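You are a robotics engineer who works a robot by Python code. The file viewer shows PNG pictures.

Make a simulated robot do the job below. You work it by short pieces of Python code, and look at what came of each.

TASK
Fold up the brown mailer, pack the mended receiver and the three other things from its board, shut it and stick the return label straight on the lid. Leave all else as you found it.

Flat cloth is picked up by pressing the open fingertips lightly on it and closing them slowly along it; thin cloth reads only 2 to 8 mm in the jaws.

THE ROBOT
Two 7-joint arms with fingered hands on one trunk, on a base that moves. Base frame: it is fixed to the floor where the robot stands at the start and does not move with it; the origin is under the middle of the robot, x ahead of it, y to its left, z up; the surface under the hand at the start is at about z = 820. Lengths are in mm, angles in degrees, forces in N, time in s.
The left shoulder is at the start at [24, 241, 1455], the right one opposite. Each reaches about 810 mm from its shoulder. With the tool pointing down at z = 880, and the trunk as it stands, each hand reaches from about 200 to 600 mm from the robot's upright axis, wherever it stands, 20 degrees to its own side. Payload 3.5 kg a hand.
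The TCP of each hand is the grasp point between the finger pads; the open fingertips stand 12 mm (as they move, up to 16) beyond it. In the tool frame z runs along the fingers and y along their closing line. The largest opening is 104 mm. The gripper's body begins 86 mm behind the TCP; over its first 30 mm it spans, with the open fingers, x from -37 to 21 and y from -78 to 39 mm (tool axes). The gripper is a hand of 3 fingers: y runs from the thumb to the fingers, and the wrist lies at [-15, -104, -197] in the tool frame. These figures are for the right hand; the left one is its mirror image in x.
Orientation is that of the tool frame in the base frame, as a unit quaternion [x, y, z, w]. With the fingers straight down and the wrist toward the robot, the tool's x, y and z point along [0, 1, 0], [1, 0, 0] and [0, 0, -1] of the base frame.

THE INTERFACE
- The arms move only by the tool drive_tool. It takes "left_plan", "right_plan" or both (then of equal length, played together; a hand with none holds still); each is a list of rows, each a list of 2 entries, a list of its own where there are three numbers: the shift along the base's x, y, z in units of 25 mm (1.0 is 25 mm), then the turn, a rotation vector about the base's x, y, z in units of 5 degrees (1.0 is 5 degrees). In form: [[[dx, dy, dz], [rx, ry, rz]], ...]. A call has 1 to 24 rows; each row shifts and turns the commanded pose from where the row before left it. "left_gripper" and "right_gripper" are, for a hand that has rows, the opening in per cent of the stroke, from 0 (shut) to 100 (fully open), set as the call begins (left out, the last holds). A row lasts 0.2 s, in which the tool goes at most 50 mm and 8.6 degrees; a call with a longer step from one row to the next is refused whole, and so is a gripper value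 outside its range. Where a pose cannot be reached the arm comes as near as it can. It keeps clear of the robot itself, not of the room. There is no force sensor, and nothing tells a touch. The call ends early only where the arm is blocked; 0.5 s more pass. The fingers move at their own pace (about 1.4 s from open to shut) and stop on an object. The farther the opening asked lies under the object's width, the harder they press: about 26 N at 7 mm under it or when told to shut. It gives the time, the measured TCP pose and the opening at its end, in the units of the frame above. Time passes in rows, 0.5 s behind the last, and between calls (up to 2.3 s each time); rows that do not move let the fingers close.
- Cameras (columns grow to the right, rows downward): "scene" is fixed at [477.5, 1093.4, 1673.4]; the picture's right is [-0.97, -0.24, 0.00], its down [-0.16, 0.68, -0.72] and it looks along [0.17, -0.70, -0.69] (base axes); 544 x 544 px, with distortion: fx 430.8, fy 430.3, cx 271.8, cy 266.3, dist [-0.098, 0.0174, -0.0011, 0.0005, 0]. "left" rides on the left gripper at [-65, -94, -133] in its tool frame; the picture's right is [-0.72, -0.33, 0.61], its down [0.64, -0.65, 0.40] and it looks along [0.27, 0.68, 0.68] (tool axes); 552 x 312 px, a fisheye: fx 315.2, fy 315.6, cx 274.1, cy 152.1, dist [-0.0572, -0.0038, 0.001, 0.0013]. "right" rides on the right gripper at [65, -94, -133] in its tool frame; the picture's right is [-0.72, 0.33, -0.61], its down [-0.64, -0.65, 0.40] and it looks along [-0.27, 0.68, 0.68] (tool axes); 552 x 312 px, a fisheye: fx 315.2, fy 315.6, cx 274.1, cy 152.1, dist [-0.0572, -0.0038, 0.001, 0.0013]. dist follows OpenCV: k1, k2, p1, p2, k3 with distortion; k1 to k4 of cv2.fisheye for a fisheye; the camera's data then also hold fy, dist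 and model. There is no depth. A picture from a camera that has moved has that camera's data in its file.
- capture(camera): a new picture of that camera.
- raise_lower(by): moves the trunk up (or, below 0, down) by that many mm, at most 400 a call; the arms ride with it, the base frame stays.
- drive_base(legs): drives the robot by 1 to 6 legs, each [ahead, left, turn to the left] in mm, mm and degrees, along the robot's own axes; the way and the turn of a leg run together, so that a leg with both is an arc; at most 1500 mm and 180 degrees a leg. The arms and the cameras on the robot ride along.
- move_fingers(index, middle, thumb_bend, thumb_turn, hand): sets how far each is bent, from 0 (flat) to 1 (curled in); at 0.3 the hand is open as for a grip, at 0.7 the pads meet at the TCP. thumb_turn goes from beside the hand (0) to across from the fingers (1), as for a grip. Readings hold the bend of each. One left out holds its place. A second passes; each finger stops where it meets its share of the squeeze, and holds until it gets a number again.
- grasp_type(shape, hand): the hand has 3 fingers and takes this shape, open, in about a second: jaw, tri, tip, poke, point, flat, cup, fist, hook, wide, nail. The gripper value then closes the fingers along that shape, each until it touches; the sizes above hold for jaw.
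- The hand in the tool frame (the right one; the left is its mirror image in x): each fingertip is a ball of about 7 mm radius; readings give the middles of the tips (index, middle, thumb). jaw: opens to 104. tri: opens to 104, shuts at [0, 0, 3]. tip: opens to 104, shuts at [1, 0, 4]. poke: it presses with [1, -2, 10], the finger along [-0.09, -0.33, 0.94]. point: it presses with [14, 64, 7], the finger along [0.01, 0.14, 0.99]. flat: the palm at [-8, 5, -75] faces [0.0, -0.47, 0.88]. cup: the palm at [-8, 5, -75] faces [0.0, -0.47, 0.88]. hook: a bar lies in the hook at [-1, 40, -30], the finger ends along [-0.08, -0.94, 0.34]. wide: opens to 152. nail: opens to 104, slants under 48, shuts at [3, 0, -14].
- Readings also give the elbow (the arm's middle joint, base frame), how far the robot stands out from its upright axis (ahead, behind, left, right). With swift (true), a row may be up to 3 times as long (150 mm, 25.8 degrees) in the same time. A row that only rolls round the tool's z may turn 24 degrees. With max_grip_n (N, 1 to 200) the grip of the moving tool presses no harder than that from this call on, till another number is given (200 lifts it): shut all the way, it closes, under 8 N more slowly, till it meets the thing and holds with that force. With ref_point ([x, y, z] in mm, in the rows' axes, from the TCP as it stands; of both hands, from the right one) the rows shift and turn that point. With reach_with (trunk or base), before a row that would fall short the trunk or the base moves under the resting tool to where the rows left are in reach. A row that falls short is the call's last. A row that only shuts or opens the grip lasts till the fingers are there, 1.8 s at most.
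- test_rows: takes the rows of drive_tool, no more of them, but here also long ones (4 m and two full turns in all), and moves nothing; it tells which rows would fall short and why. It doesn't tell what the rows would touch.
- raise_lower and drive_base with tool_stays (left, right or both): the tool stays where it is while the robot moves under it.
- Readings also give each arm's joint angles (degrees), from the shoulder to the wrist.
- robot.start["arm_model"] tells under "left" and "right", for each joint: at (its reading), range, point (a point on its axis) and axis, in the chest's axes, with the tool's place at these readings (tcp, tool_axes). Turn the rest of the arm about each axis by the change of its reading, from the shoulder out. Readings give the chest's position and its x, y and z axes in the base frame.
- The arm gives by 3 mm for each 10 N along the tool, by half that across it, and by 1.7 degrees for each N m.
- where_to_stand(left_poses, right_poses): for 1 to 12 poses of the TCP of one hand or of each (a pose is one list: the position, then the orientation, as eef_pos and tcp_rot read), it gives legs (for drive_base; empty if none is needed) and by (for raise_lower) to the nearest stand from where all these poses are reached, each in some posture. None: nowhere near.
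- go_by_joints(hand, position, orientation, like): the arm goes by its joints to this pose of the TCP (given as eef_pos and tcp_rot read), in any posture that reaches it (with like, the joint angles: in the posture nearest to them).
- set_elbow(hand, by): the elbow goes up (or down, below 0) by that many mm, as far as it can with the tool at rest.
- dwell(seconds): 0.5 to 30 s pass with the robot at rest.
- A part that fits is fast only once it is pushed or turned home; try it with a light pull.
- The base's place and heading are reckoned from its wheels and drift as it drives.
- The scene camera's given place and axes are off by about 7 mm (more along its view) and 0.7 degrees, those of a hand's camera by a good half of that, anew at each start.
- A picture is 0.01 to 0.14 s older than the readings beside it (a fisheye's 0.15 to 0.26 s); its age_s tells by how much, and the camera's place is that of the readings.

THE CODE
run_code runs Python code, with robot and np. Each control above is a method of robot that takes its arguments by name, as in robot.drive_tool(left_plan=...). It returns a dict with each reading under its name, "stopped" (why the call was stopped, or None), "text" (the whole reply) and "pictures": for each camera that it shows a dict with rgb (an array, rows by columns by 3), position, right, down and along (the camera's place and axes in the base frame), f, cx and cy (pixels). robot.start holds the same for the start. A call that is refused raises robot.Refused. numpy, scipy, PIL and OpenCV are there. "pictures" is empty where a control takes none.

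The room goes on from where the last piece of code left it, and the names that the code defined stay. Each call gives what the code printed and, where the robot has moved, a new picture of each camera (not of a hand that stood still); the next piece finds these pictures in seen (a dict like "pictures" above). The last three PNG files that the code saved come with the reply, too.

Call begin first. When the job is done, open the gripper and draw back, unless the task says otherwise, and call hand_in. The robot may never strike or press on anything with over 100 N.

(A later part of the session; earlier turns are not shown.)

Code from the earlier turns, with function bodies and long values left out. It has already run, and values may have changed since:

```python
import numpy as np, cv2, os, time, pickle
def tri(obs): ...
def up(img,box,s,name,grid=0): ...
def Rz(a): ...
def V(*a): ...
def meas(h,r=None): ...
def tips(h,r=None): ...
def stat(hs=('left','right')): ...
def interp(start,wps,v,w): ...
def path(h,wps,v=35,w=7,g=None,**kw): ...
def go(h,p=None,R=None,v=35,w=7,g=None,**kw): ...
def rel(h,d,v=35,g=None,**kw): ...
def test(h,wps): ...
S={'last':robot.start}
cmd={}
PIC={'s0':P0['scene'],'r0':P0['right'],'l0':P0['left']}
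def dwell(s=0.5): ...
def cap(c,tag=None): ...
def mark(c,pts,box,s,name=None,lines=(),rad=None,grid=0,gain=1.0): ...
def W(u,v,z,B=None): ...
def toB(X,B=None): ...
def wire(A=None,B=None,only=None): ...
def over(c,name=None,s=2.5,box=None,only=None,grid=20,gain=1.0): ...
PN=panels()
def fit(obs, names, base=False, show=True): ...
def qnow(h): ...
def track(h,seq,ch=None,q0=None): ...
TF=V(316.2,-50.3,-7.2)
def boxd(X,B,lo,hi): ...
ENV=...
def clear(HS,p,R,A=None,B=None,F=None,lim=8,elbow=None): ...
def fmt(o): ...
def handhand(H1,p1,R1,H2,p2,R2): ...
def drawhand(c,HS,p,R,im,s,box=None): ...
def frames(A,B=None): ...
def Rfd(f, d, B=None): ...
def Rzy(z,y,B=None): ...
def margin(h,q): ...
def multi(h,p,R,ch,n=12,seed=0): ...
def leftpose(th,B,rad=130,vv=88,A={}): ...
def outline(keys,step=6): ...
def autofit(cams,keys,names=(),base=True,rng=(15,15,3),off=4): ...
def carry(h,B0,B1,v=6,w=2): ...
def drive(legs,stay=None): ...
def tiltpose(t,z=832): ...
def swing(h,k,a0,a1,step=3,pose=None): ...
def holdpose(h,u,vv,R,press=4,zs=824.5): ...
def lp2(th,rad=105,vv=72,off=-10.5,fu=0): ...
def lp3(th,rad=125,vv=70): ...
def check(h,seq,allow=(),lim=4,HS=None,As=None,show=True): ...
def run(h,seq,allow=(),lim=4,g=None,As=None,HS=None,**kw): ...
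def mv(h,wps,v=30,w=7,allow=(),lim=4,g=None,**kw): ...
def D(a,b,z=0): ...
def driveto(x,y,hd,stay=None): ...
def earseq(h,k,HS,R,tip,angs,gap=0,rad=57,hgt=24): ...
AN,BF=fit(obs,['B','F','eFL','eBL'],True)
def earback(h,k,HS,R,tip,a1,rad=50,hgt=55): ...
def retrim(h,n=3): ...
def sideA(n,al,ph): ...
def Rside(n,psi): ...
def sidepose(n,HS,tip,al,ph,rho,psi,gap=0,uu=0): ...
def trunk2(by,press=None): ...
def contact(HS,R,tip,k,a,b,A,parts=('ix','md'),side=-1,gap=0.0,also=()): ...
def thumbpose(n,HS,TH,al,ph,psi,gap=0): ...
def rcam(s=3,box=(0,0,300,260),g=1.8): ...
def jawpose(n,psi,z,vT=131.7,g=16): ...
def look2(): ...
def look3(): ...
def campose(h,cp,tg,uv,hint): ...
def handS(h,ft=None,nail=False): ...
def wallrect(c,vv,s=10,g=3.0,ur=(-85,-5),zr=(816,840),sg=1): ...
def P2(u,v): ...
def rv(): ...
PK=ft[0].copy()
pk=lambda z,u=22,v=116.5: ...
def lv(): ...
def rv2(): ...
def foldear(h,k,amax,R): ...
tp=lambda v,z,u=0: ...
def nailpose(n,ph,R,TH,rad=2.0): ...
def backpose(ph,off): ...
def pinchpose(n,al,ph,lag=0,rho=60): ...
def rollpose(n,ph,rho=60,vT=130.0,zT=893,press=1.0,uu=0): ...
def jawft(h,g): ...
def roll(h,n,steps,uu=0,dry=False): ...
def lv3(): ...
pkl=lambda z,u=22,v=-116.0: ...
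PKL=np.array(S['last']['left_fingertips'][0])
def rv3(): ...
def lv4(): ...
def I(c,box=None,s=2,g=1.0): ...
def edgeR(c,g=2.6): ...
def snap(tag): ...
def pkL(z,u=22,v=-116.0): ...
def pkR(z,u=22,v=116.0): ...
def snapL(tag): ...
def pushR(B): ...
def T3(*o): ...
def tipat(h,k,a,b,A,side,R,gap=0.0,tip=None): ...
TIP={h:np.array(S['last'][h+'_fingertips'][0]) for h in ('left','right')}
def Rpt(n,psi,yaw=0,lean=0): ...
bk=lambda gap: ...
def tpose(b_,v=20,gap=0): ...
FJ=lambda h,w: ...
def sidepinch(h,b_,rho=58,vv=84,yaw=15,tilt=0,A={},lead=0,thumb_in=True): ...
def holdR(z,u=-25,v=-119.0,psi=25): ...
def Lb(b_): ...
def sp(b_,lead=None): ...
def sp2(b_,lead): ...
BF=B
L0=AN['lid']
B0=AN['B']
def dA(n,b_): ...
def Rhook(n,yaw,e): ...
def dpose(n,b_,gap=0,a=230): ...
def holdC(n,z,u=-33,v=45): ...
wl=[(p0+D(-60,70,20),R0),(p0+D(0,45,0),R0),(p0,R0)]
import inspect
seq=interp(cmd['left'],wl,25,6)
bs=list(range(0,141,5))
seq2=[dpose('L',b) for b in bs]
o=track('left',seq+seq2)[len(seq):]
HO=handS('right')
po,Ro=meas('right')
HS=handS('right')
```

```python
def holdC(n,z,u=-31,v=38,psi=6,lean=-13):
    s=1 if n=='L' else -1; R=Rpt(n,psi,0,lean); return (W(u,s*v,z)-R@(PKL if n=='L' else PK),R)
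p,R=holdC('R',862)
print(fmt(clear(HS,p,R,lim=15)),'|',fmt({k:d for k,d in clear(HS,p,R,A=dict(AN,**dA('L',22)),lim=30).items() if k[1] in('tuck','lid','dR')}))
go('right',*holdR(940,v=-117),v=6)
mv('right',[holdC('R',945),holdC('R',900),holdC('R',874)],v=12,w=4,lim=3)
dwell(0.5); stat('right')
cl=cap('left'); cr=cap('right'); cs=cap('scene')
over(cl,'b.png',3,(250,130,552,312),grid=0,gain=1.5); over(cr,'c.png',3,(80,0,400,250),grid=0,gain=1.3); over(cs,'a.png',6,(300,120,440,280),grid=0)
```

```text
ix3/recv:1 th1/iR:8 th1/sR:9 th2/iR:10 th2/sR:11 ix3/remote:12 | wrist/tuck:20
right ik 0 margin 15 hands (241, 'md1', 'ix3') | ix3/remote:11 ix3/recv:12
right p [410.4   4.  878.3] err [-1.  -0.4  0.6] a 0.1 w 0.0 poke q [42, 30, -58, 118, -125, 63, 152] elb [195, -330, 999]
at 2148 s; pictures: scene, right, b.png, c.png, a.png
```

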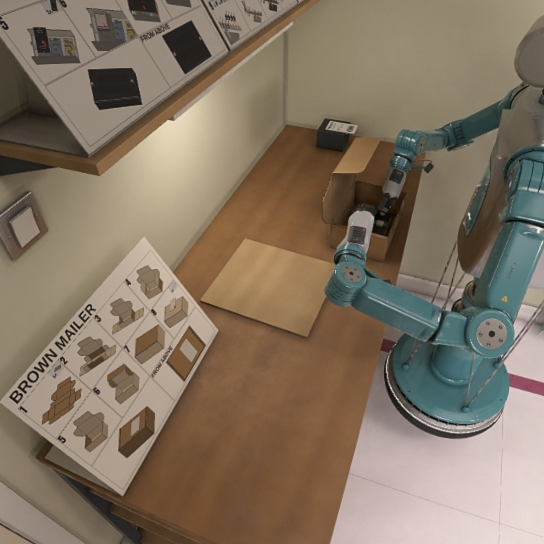

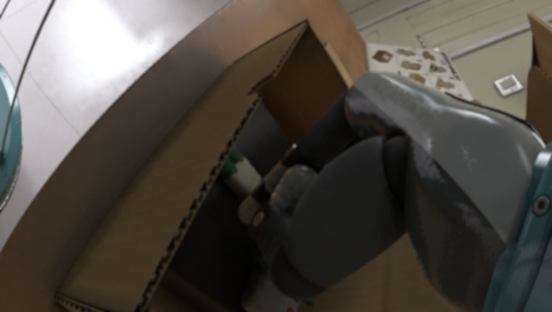

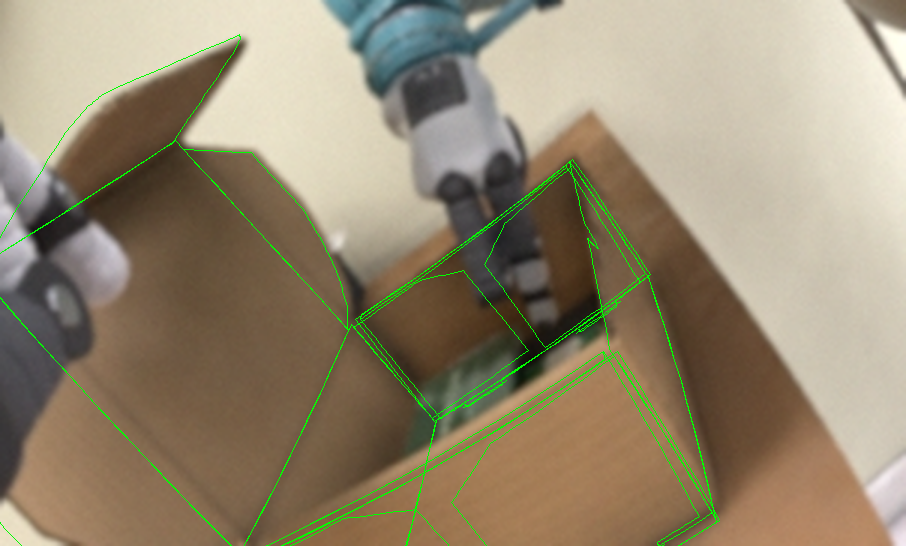

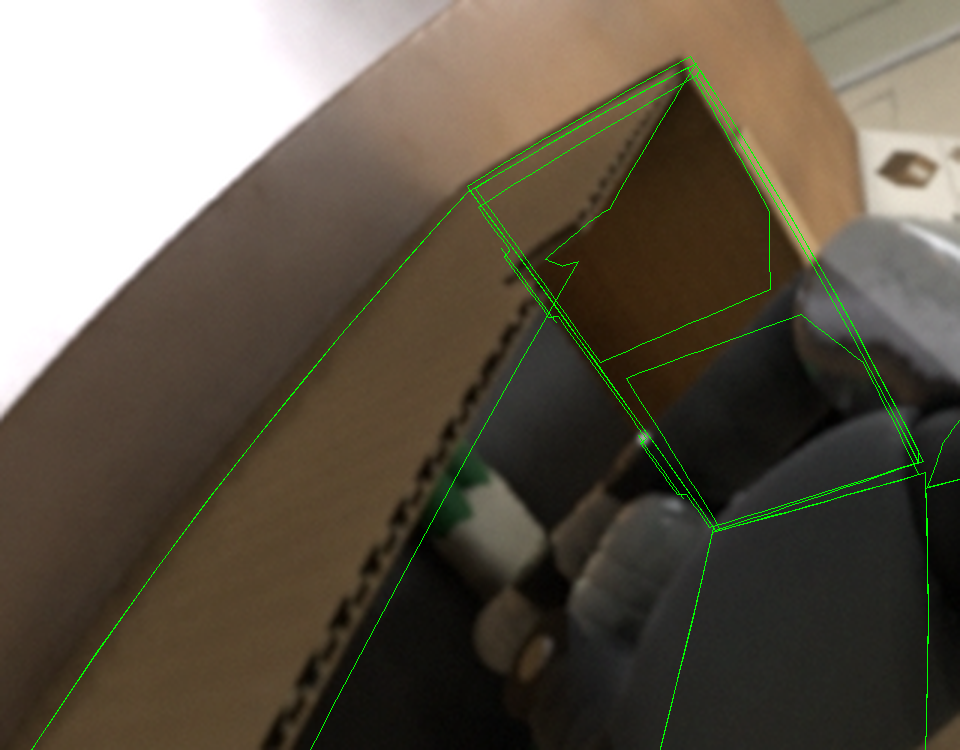

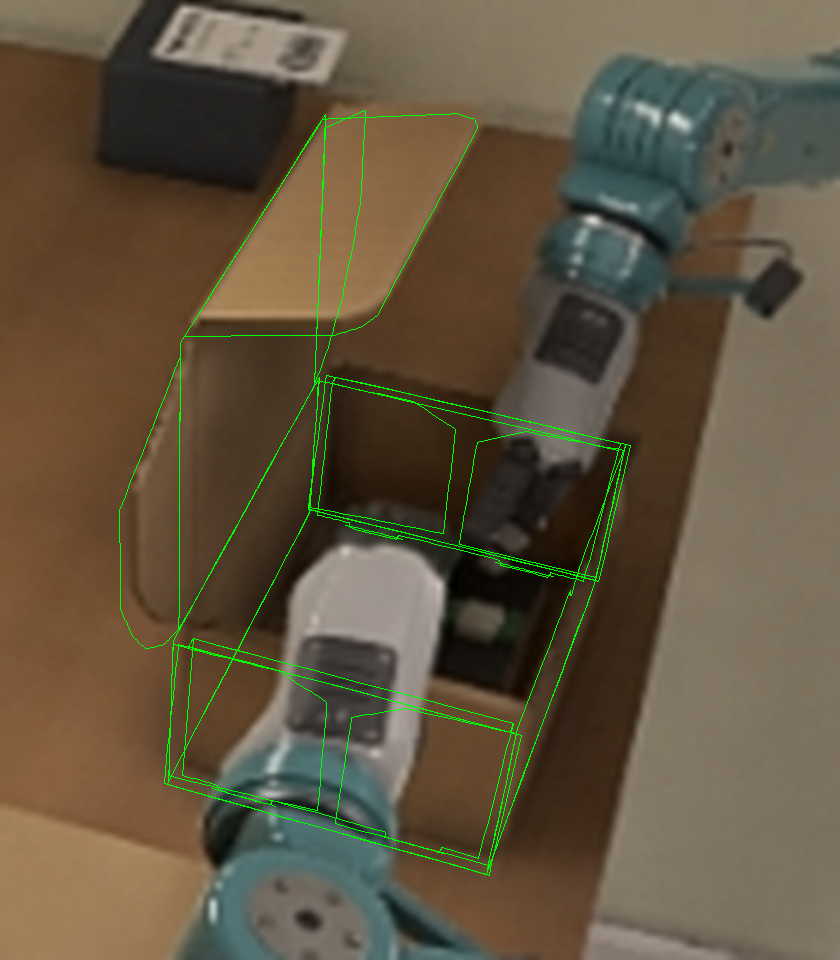

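```python
for z in (864,860,856,854):
    go('right',*holdC('R',z),v=3); print(z,meas('right')[0]-cmd['right'][0])
def dpose(n,b_,gap=0,a=232):
    s=1 if n=='L' else -1; h='left' if n=='L' else 'right'
    R=Rhook(n,float(np.interp(b_,[0,45,90,140],[5,8,22,45])),float(np.interp(b_,[0,90,140],[25,25,18])))
    return tipat(h,'d'+n,a,s*np.interp(b_,[0,90,140],[176,174,172]),dA(n,b_),-1,R,gap)
seq=interp(cmd['left'],wl,25,6)
bs=list(range(0,146,5))
seq2=[dpose('L',b) for b in bs]
o=track('left',seq+seq2)[len(seq):]
HS=handS('left'); HO=handS('right'); po,Ro=meas('right')
for b,(p,R),(q,e,P) in zip(bs,seq2,o):
    if b%10==0: print(b,toB(p+R@TIP['left']),np.round(q).astype(int).tolist(),'%.0f'%e,toB(P[3]),fmt(clear(HS,p,R,A=dict(AN,**dA('L',b)),lim=8)),handhand(HS,p,R,HO,po,Ro))
print(test('left',wl+[dpose('L',b) for b in range(0,141,10)]))
```

```text
864 [-0.3 -1.2 -0.3]
860 [-0.5 -0.5 -1.4]
856 [-0.5  0.6  4.3]
854 [-0.2 -0.1  5.4]
0 [ 99.  176.  975.4] [14, 47, -9, 106, 89, -41, 32] 0 [-291.9  421.6 1006.9] ix3/dL:-0 ix2/dL:4 (215, 'ix3', 'md1')
10 [ 81.7 176.5 976.3] [9, 48, -6, 110, 88, -39, 34] 0 [-309.6  428.3 1010. ] ix3/dL:-0 ix2/dL:7 (206, 'ix3', 'md1')
20 [ 64.5 175.  974.5] [4, 49, -4, 114, 86, -37, 36] 0 [-327.1  432.8 1012.4] ix3/dL:-0 (196, 'ix3', 'md1')
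30 [ 53.2 171.7 973. ] [1, 49, -3, 117, 84, -35, 38] 0 [-338.7  434.3 1013.2] ix3/dL:-0 (188, 'ix3', 'md1')
40 [ 44.  166.6 972.1] [-2, 49, -2, 120, 81, -34, 41] 0 [-347.7  434.3 1013. ] ix3/dL:-0 (180, 'ix3', 'md1')
50 [ 36.6 159.9 972.1] [-4, 48, -1, 123, 73, -33, 47] 0 [-357.5  430.9 1009.3] ix3/dL:-0 (171, 'ix3', 'md1')
60 [ 31.4 151.9 973.2] [-7, 45, 0, 127, 63, -35, 55] 0 [-368.4  418.4  997.1] ix3/dL:-0 (162, 'ix3', 'md1')
70 [ 27.7 142.7 974.9] [-8, 40, 0, 131, 53, -38, 61] 0 [-377.6  399.1  980.6] ix3/dL:-0 (152, 'ix3', 'md1')
80 [ 25.8 132.6 976.9] [-8, 34, 0, 134, 44, -42, 66] 0 [-384.1  375.9  964. ] ix3/dL:-0 (142, 'ix3', 'md1')
90 [ 25.8 122.  979. ] [-8, 29, -1, 137, 36, -46, 69] 0 [-387.8  350.4  948.9] ix3/dL:-0 (133, 'ix3', 'md1')
100 [ 29.1 111.3 982. ] [-8, 21, -3, 139, 27, -48, 71] 0 [-394.   314.4  933.1] ix3/dL:-0 (126, 'ix3', 'md1')
110 [ 34.4 100.7 984.5] [-9, 14, -5, 139, 18, -49, 73] 0 [-398.5  276.6  922. ] ix3/dL:-0 (120, 'ix3', 'md1')
120 [ 41.6  90.6 986.4] [-9, 7, -8, 139, 8, -49, 74] 0 [-401.9  239.3  916. ] ix3/dL:-0 (117, 'ix3', 'md1')
130 [ 51.   81.3 987.6] [-9, 1, -11, 138, -1, -47, 77] 0 [-403.1  205.2  914.3] ix3/dL:-0 (105, 'th1', 'md1')
140 [ 61.9  73.1 987.4] [-9, -4, -14, 135, -11, -45, 81] 0 [-402.5  176.3  915.7] ix3/dL:-0 (94, 'th1', 'md1')
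every row is in reach
left fingertips at the last pose, as now bent (base frame): [[522.0, 99.0, 987.0], [489.0, 138.0, 992.0], [496.0, 131.0, 1004.0]]
at 2151 s; pictures: scene, right
```

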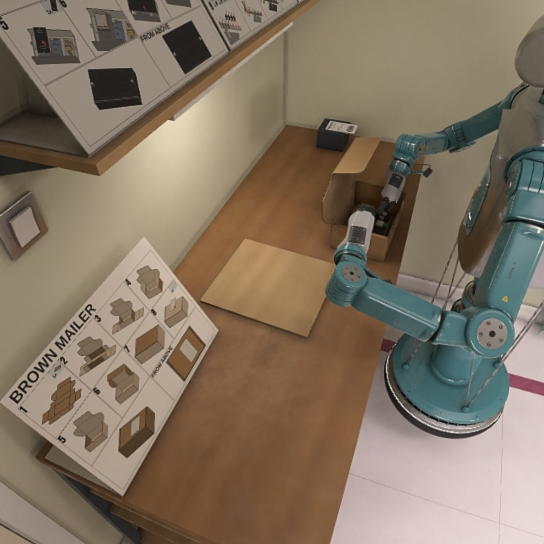

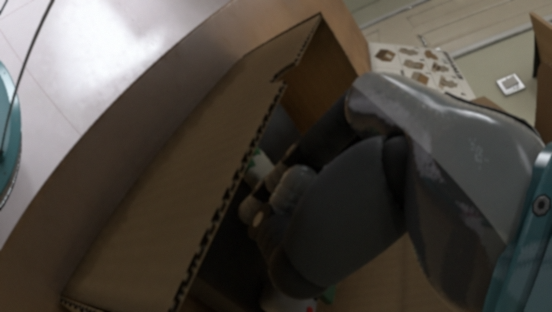

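```python
go('right',*holdC('R',852.5),v=3); stat('right')
mv('left',wl,v=22,w=6,lim=2)
go('left',*dpose('L',0,3),v=5)
cl0=cap('left')
path('left',[dpose('L',b) for b in range(0,46,5)],v=5,w=3)
stat()
cl=cap('left'); cr=cap('right'); cs=cap('scene')
A_=dict(AN,**dA('L',45))
mark(cl,[],None,2,'b.png',wire(A_,only=['lid','dL','tuck','B','oL','F']),grid=0,gain=1.2)
mark(cr,[],None,2,'c.png',wire(A_,only=['lid','dL','tuck','F']),grid=0,gain=1.2)
up(cs,(300,120,440,280),6,'a.png')
```

```text
right p [410.9   4.  863.5] err [-0.5 -0.4  7.3] a 0.6 w 0.0 poke q [40, 31, -58, 117, -126, 60, 149] elb [191, -325, 995]
left ik 0 margin 27 hands (221, 'ix3', 'md1') | ix3/dL:9
left p [515.9 196.  971.5] err [ 0.6 -1.   1.3] a 0.4 w 0.0 poke q [46, 80, -72, 121, 108, 4, 32] elb [256, 579, 1158]
right p [411.6   5.4 861.2] err [0.2 1.  5. ] a 0.4 w 0.0 poke q [41, 31, -59, 116, -126, 60, 150] elb [190, -326, 998]
at 2161 s; pictures: scene, left, b.png, c.png, a.png
```

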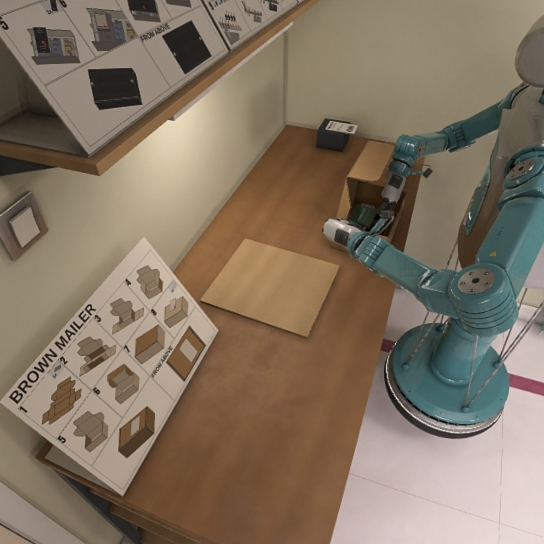

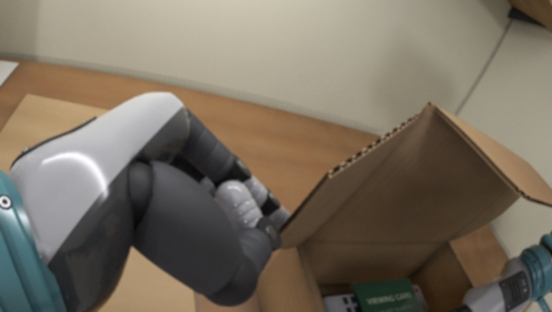

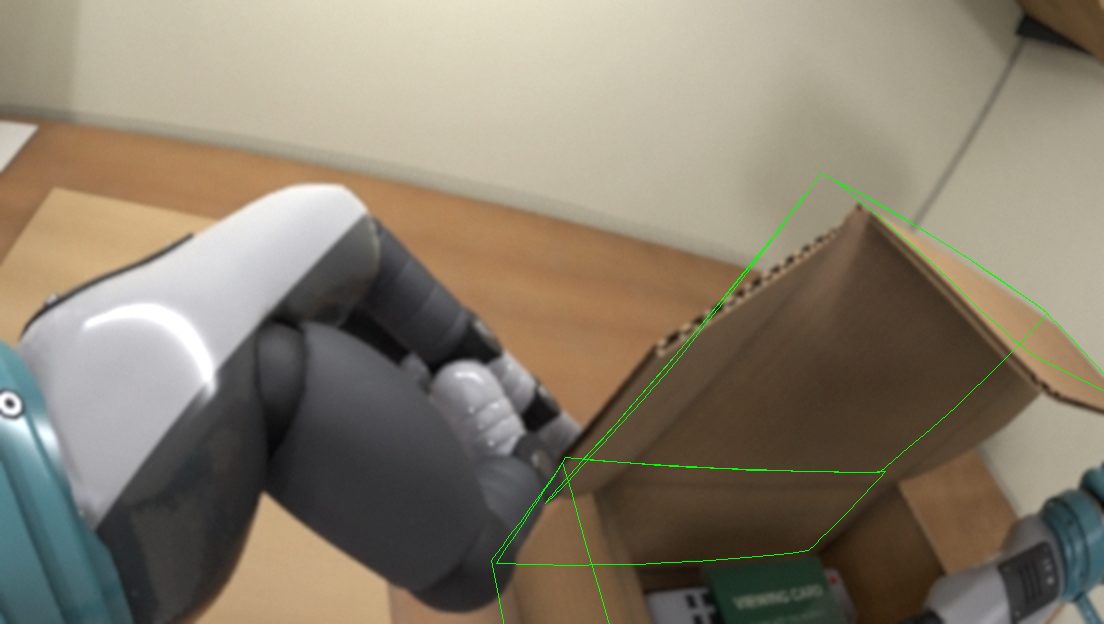

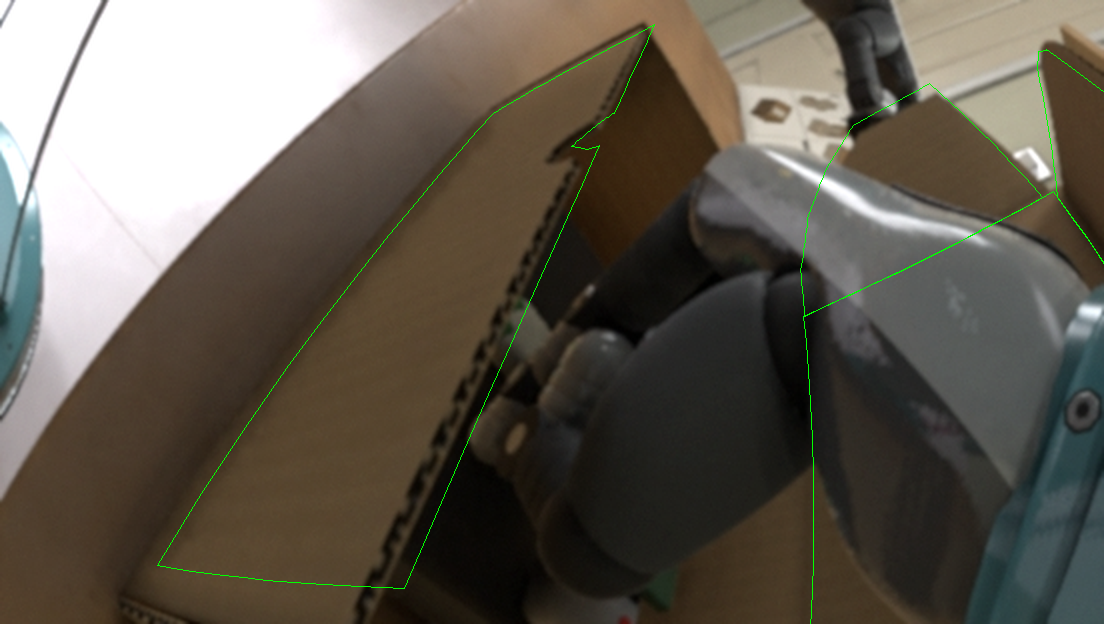

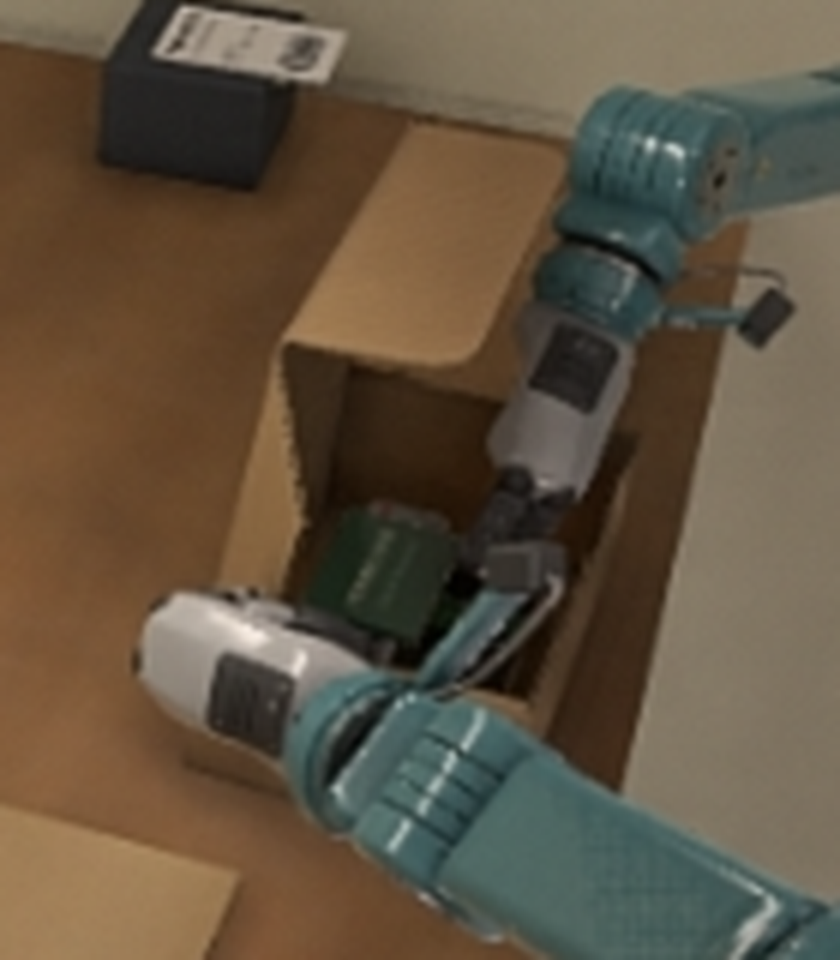

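```python
obs=[(cl,(431,103.5),'lid',321,112.5),(cl,(327.5,173.5),'dL',286,192),(cl,(450,240),'B',166.5,-114),(cl,(297.5,248.5),'sL',77,217.6),
(cr,(322.5,11.5),'F',-168,117),(cr,(60,301.5),'base',-81,-123.5),(cr,(470,47.5),'dL',286,192),(cr,(529,97.5),'lid',321,112.5),(cr,(274,80),'F',-157,0)]
AN.update(dA('L',45))
A_,B_=fit(obs,['lid','dL'],True)
mark(cl,[],(230,80,552,312),3.5,'b.png',wire(A_,B_,only=['lid','dL','tuck','B','oL','F','sL','sR']),grid=20,gain=1.3)
mark(cr,[],None,2,'c.png',wire(A_,B_,only=['lid','dL','tuck','F']),grid=0,gain=1.2)
mark(cl0,[],(230,0,552,312),3,'a.png',wire(dict(AN,lid=L0,dL=0),BF,only=['lid','dL','tuck','B','oL','F','sL','sR']),grid=20,gain=1.3)
```

```text
{'lid': 11.0, 'dL': 30.5} [441.7  28.   -9.7] res [3.6 0.6 6.1 8.9 1.4 4.2 3.1 3.7 2.7]
at 2161 s; pictures: b.png, c.png, a.png
```

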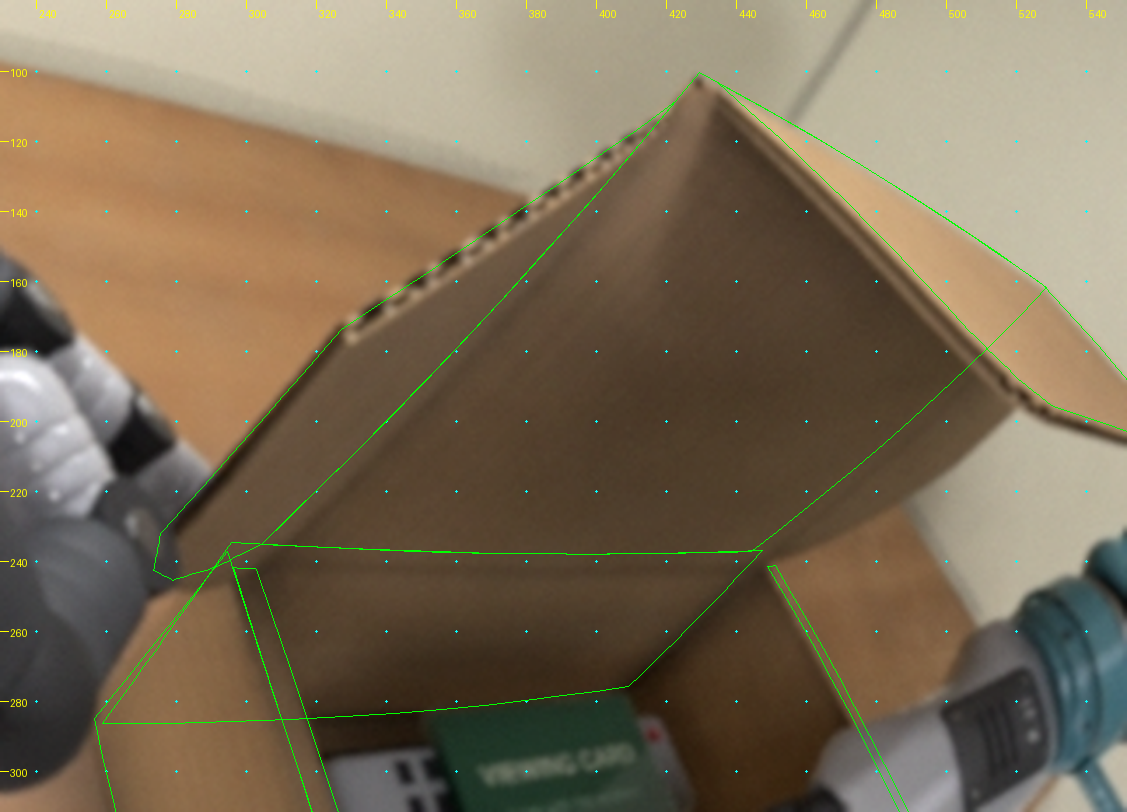

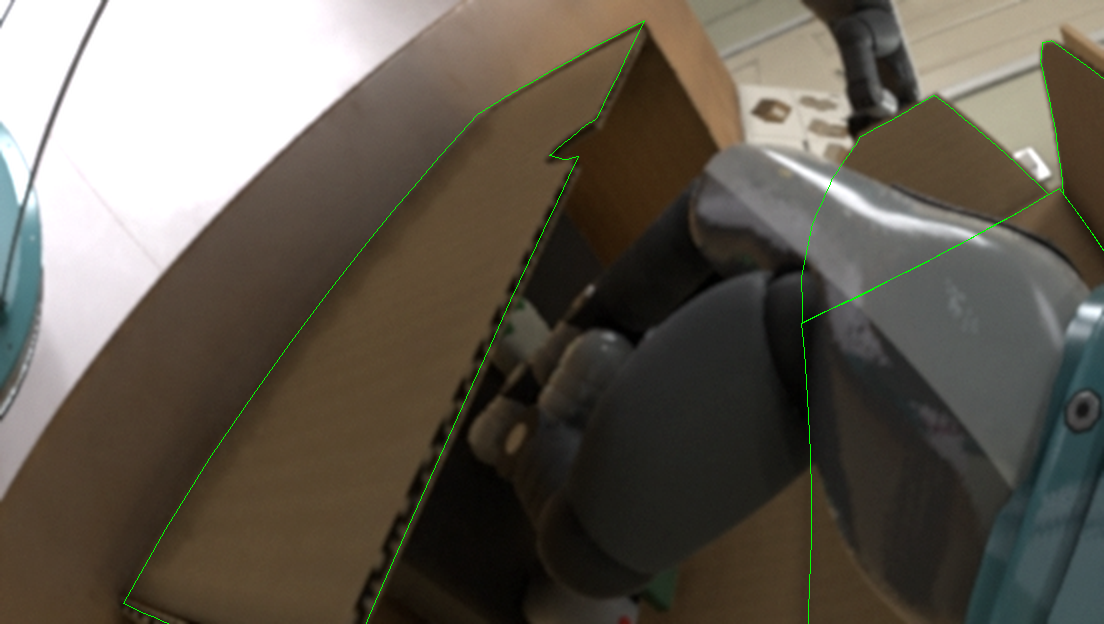

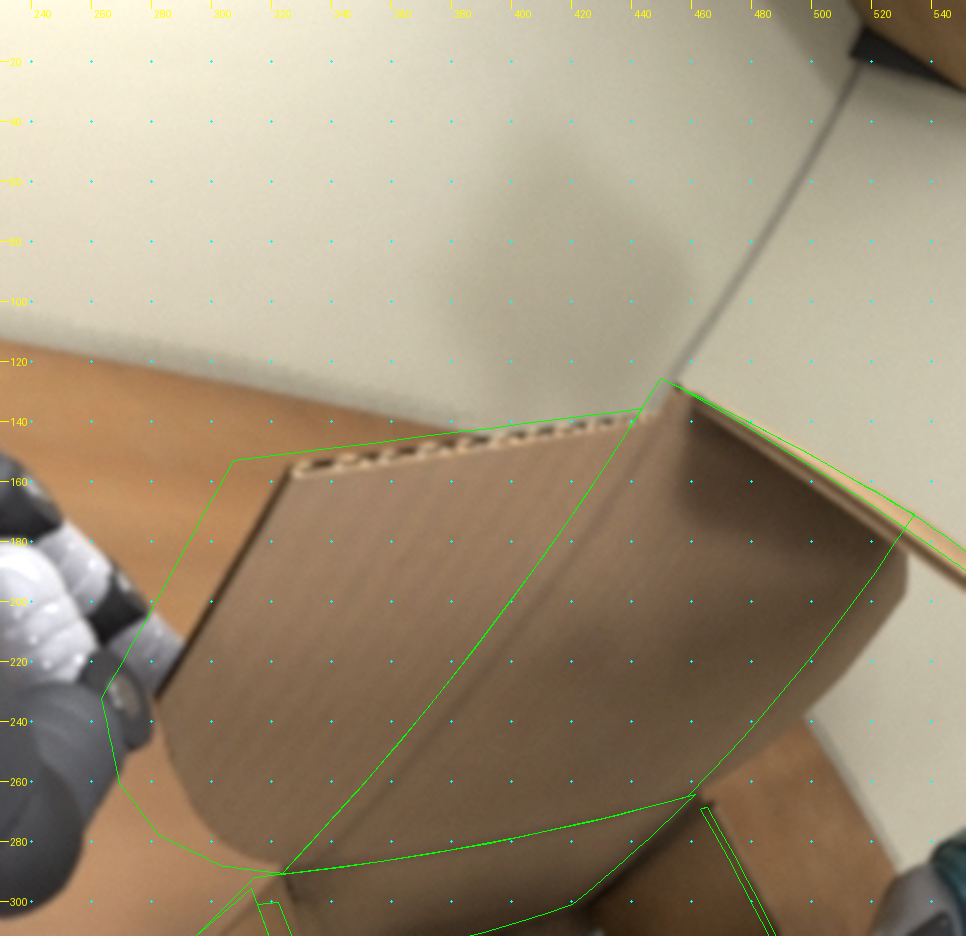

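```python
cs1=cs
a=I(seen['scene'],(310,160,430,275),8,1.3)
a.save('a.png')
print([k for k in PIC.keys()][-10:])
print(S['last']['robot x, y, heading'],S['last']['chest position'])
print(tips('left')[0],toB(tips('left')[0]),toB(tips('right')[0]))
X,res=tri([(cl,(327.5,173.5)),(cr,(470,47.5))]); print('flap corner',toB(X),res)
X,res=tri([(cl,(429,102)),(cr,(529,97.5))]); print('lid corner',toB(X),res)
I(cr,(150,0,400,312),3.5,2.2).save('c.png')
```

```text
['r_b', 'l_c', 'r_c', 'tabR', 'low0', 'low_14', 'low_9', 'low_0', 'low_o', 'slotR']
[35.1, 76.8, -10.7] [78.0, 72.8, 1215.0]
[517.7 192.8 972.1] [ 41.2 163.3 972.1] [-33.1 -49.1 861.3]
flap corner [  22.6  168.2 1025.5] [1.7, 1.7]
lid corner [  60.1   98.2 1062.3] [0.2, 0.2]
at 2161 s; pictures: a.png, c.png
```

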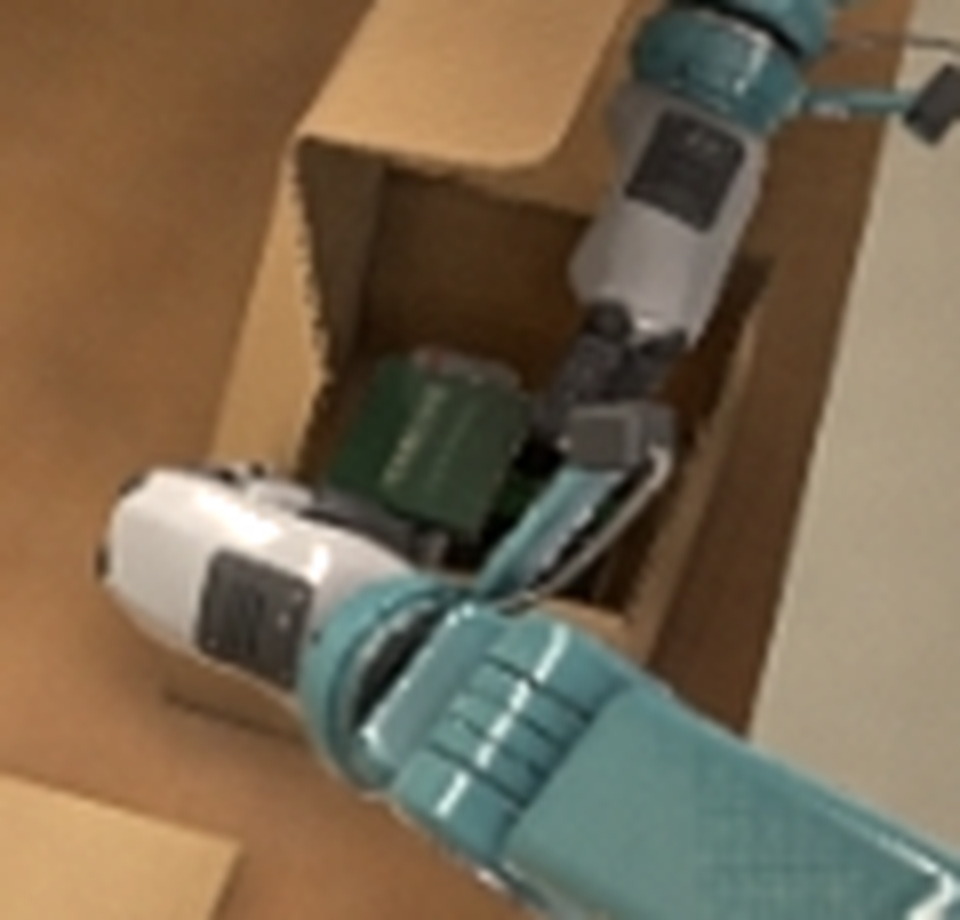

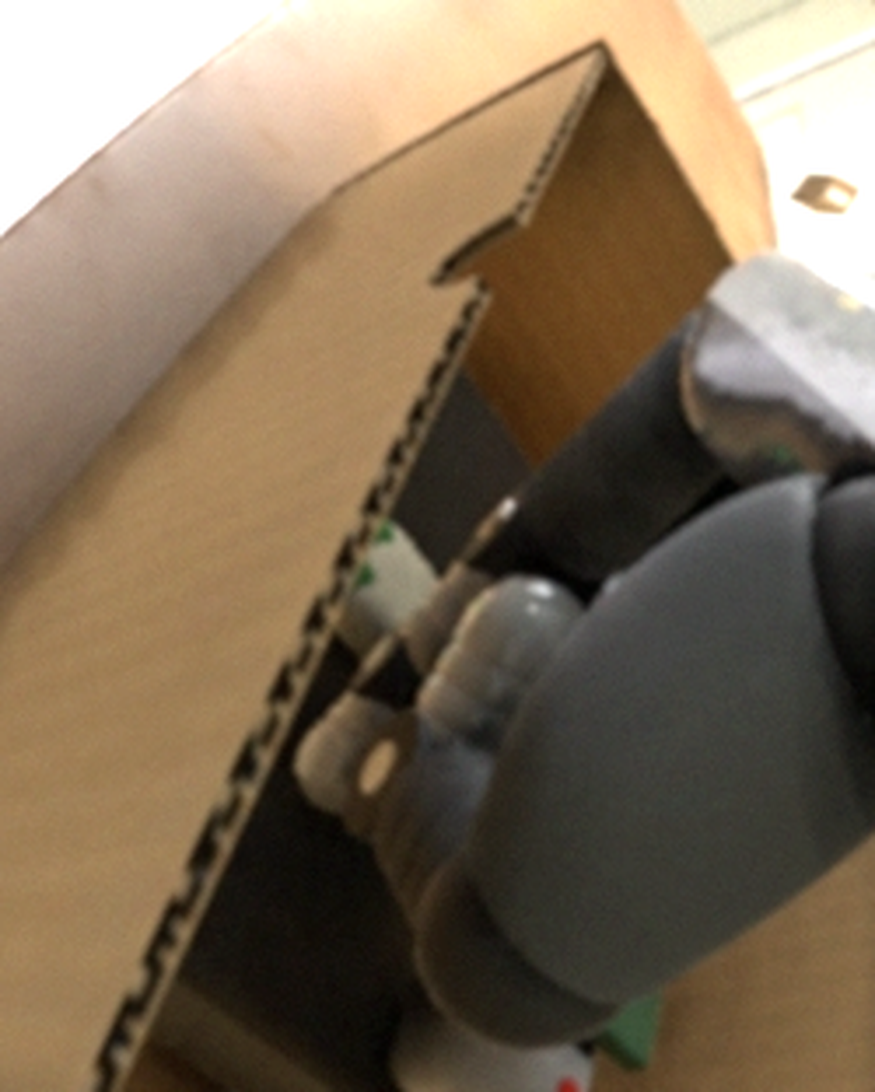

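```python
BF=B_.copy(); AN.update(A_)
HS=handS('right',ft=[[2.3,2.7,3.6]]+list(S['last']['right_fingertips'][1:]))
print(S['last']['right_fingertips'])
for psi in (18,22,26,30):
  for v in (40,55):
    for lean in (-8,0):
        R=Rpt('R',psi,0,lean); p=W(-30,v,860)-R@PK
        q,e,P=track('right',interp(cmd['right'],[(p+V(0,0,60),R),(p,R)],20,6))[-1]
        print(psi,v,lean,np.round(q).astype(int).tolist(),'%.0f'%e,toB(P[3],TF),fmt(clear(HS,p,R,A=dict(AN,**dA('L',30)),lim=14)),handhand(HS,p,R,handS('left'),*dpose('L',70)))
```

```text
[[3.5, -8.9, -1.9], [-9.5, -3.3, -46.7], [6.1, -4.1, -40.6]]
18 40 -8 [33, 19, -50, 106, -118, 59, 136] 0 [-106.3 -233.7  958.1] ix3/recv:-2 wrist/tuck:-1 ix3/batt:9 ix2/batt:13 (95, 'md1', 'ix3')
18 40 0 [36, 18, -50, 101, -111, 62, 138] 0 [ -91.6 -230.2  965.6] wrist/tuck:-6 ix3/recv:-2 ix3/batt:9 ix2/batt:13 (90, 'md1', 'ix3')
18 55 -8 [33, 15, -49, 105, -121, 61, 137] 0 [-105.8 -217.2  953.5] wrist/tuck:-5 ix3/recv:-2 (83, 'md1', 'ix3')
18 55 0 [36, 15, -50, 100, -113, 63, 139] 0 [ -90.9 -214.2  961.3] wrist/tuck:-9 ix3/recv:-2 (77, 'md1', 'ix3')
22 40 -8 [33, 21, -50, 105, -113, 55, 132] 0 [-110.3 -243.1  959.2] ix3/recv:-2 ix3/batt:9 ix2/batt:12 wrist/tuck:13 (100, 'md1', 'ix3')
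22 40 0 [35, 19, -50, 101, -106, 58, 134] 0 [ -97.4 -238.3  964.8] ix3/recv:-2 wrist/tuck:8 ix3/batt:9 ix2/batt:12 (95, 'md1', 'ix3')
22 55 -8 [32, 17, -50, 104, -115, 56, 132] 0 [-109.7 -226.9  954.1] ix3/recv:-2 wrist/tuck:7 (87, 'md1', 'ix3')
22 55 0 [35, 16, -50, 99, -109, 59, 135] 0 [ -96.5 -222.6  960.2] ix3/recv:-2 wrist/tuck:4 (82, 'md1', 'ix3')
26 40 -8 [32, 22, -51, 104, -106, 51, 127] 0 [-113.9 -251.2  960.4] ix3/recv:-2 cam/F:7 cam/oR:8 ix3/batt:9 cam/sR:10 cam/eFR:11 cam/iR:11 ix2/batt:11 (105, 'md1', 'ix3')
26 40 0 [34, 21, -50, 100, -101, 54, 129] 0 [-102.9 -245.1  964.1] ix3/recv:-2 ix3/batt:9 cam/F:9 cam/sR:10 cam/oR:11 cam/iR:11 ix2/batt:11 cam/eFR:13 (101, 'md1', 'ix3')
26 55 -8 [32, 19, -50, 103, -109, 52, 127] 0 [-112.9 -235.5  955.1] ix3/recv:-2 cam/F:7 cam/sR:14 cam/iR:14 (93, 'md1', 'ix3')
26 55 0 [34, 18, -50, 98, -103, 55, 130] 0 [-101.8 -229.9  959.4] ix3/recv:-2 cam/F:9 cam/sR:14 (87, 'md1', 'ix3')
30 40 -8 [32, 23, -51, 102, -99, 47, 120] 0 [-117.6 -257.   960.9] cam/F:-2 ix3/recv:-2 cam/oR:-1 cam/sR:0 cam/iR:1 cam/eFR:2 ix3/batt:8 ix2/batt:10 wrist/sR:14 (110, 'md1', 'ix3')
30 40 0 [33, 22, -50, 98, -95, 51, 123] 0 [-108.6 -249.9  962.7] ix3/recv:-2 cam/F:-1 cam/oR:-0 cam/sR:1 cam/eFR:2 cam/iR:2 ix3/batt:8 ix2/batt:10 wrist/sR:12 (106, 'md1', 'ix3')
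30 55 -8 [31, 20, -51, 101, -102, 48, 121] 0 [-116.1 -242.2  955.8] cam/F:-2 ix3/recv:-2 cam/sR:4 cam/iR:5 cam/oR:6 cam/eFR:7 wrist/sR:9 wrist/oR:10 th2/batt:12 (97, 'md1', 'ix3')
30 55 0 [33, 19, -50, 97, -97, 52, 124] 0 [-107.  -235.4  958.3] ix3/recv:-2 cam/F:-1 cam/sR:3 cam/iR:4 cam/oR:6 cam/eFR:7 wrist/sR:8 wrist/oR:9 wrist/iR:11 (93, 'md1', 'ix3')
at 2161 s; pictures: none, as the robot has not moved
```

```python
path('left',[dpose('L',b) for b in (28,20,12,6)]+[dpose('L',3,5)],v=5,w=3)
AN.update(lid=L0+1,dL=6)
rel('right',[0,0,12],v=3); rel('right',[0,0,50],v=10)
print(S['last']['right_fingertips'])
hc=lambda z: holdC('R',z,u=-30,v=-45,psi=25,lean=-4)
mv('right',[hc(925),hc(872)],v=12,w=4,lim=3)
dwell(0.5)
cl=cap('left'); cr=cap('right')
over(cl,'b.png',3.5,(230,80,552,312),only=['lid','dL','tuck','B','oL','F','sL','sR'],grid=20,gain=1.3); over(cr,'c.png',2,None,only=['lid','dL','tuck','B','oL','F','sL','sR'],grid=20,gain=1.5)
```

```text
[[2.9, 0.0, 2.6], [-9.5, -3.3, -46.7], [6.1, -4.1, -40.6]]
right ik 0 margin 19 hands (153, 'md1', 'ix3') | wrist/tuck:-2 ix3/recv:10
Traceback (most recent call last):
  File "code260", line 7, in <module>
    mv('right',[hc(925),hc(872)],v=12,w=4,lim=3)
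    ~~^^^^^^^^^^^^^^^^^^^^^^^^^^^^^^^^^^^^^^^^^^
RuntimeError: precheck failed
at 2167 s; pictures: scene, right, left
```

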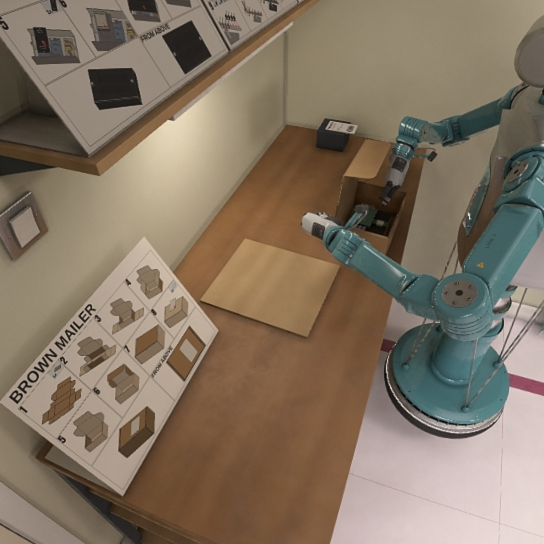

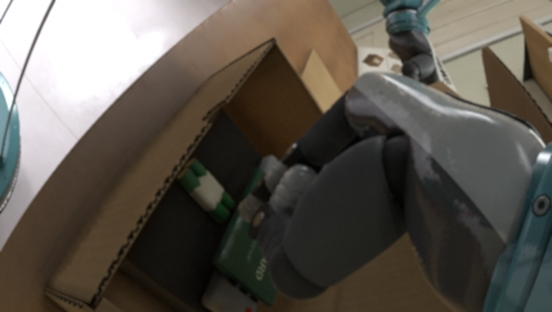

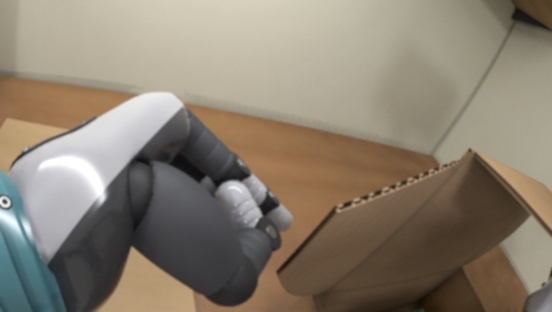

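```python
w=[holdC('R',905,u=-33,v=20,psi=16,lean=-12),holdC('R',892,u=-32,v=-20,psi=22,lean=-8),hc(884),hc(872)]
mv('right',w,v=10,w=3,lim=3)
dwell(0.5)
cl=cap('left'); cr=cap('right')
over(cl,'b.png',3.5,(230,80,552,312),only=['lid','dL','tuck','B','oL','F','sL','sR'],grid=20,gain=1.3); over(cr,'c.png',2,None,only=['lid','dL','tuck','B','oL','F','sL','sR'],grid=20,gain=1.5)
```

```text
right ik 0 margin 20 hands (159, 'md1', 'ix3') | ix3/recv:10
at 2171 s; pictures: scene, right, b.png, c.png
```

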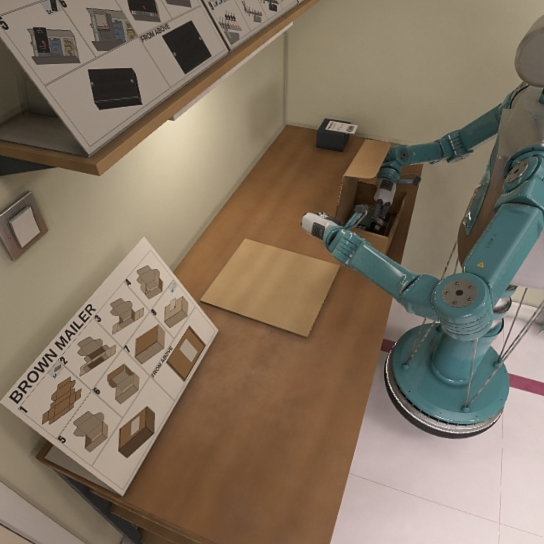

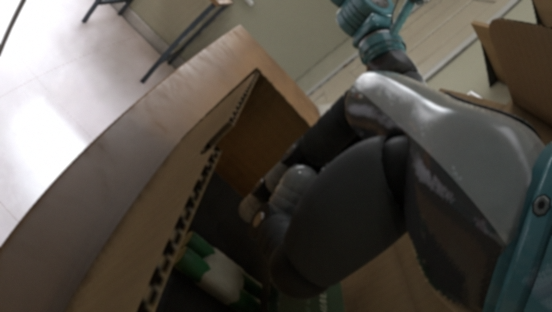

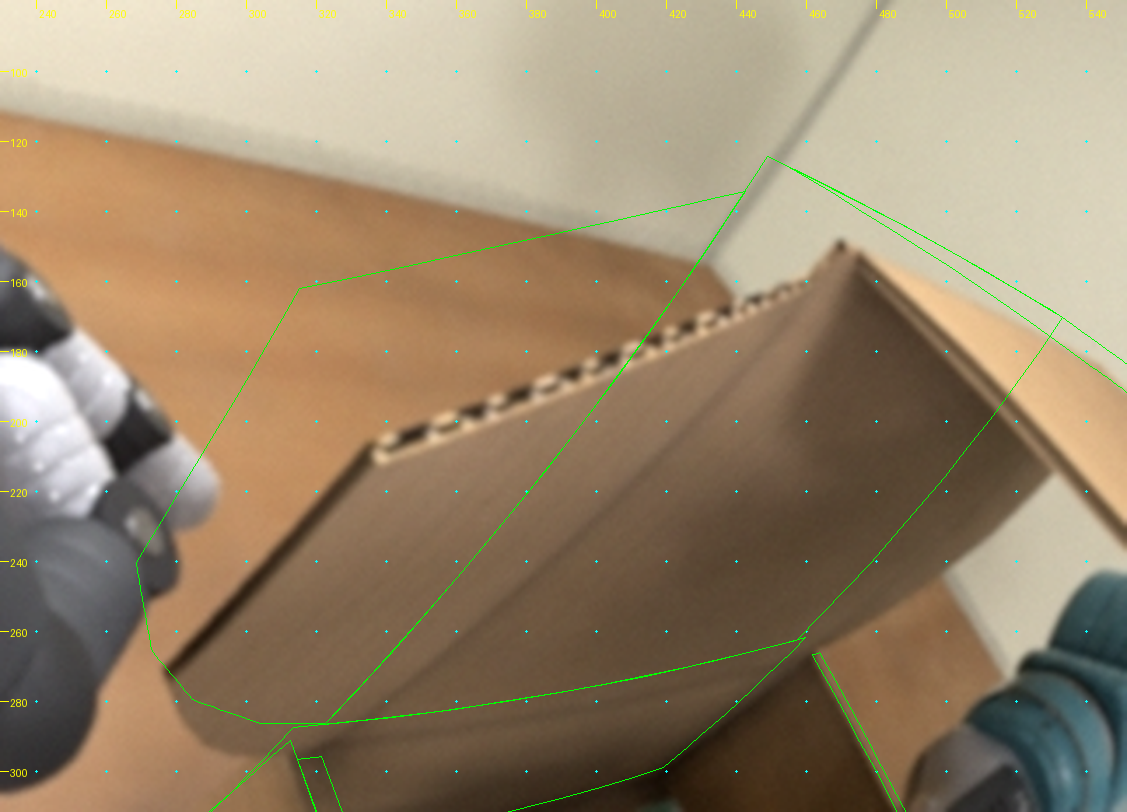

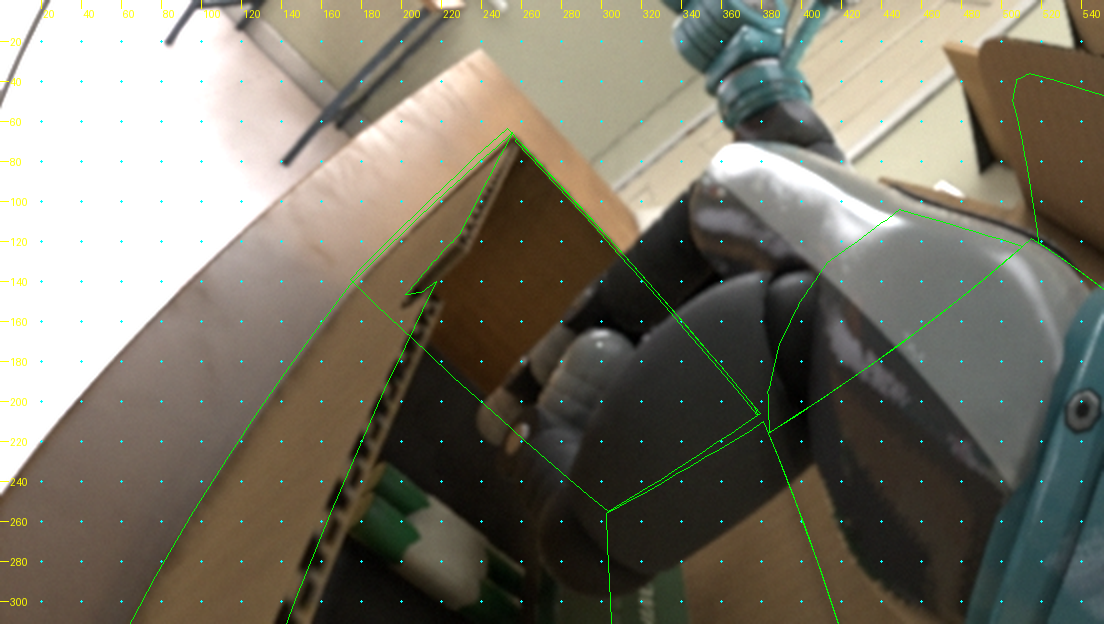

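```python
obs=[(cl,(470,148.5),'lid',321,112.5),(cl,(335,206.5),'dL',286,192),(cl,(277,271),'dL',235,192),(cl,(463,265),'B',166.5,-114),(cl,(315,295),'sL',77,217.6),(cl,(400,281.5),'B',(166.5,-100),(166.5,100)),
(cr,(258,71),'F',-168,117),(cr,(201,152),'F',-157,0),(cr,(218,149),'F',-168,-11),(cr,(156,300),'F',(-168,-11),(-168,-100)),(cr,(439,89),'dL',286,192),(cr,(488,70),'tuck',(330,107),(380,107)),(cr,(530,21),'tuck',(402,-80),(402,80))]
A_,B_=fit(obs,['B','lid','dL','tuck'],True)
mark(cl,[],(230,80,552,312),3.5,'b.png',wire(A_,B_,only=['lid','dL','dR','tuck','B','oL','F','sL','sR']),grid=20,gain=1.3)
mark(cr,[],None,2,'c.png',wire(A_,B_,only=['lid','dL','tuck','F']),grid=0,gain=1.2)
```

```text
{'B': 92.3, 'lid': 0.4, 'dL': 8.0, 'tuck': 87.1} [443.   27.9  -9.4] res [ 4.9  0.5  0.4  3.6  5.4  0.2  3.9  4.5  5.8  1.5  1.1 11.8  5.6]
at 2171 s; pictures: b.png, c.png
```

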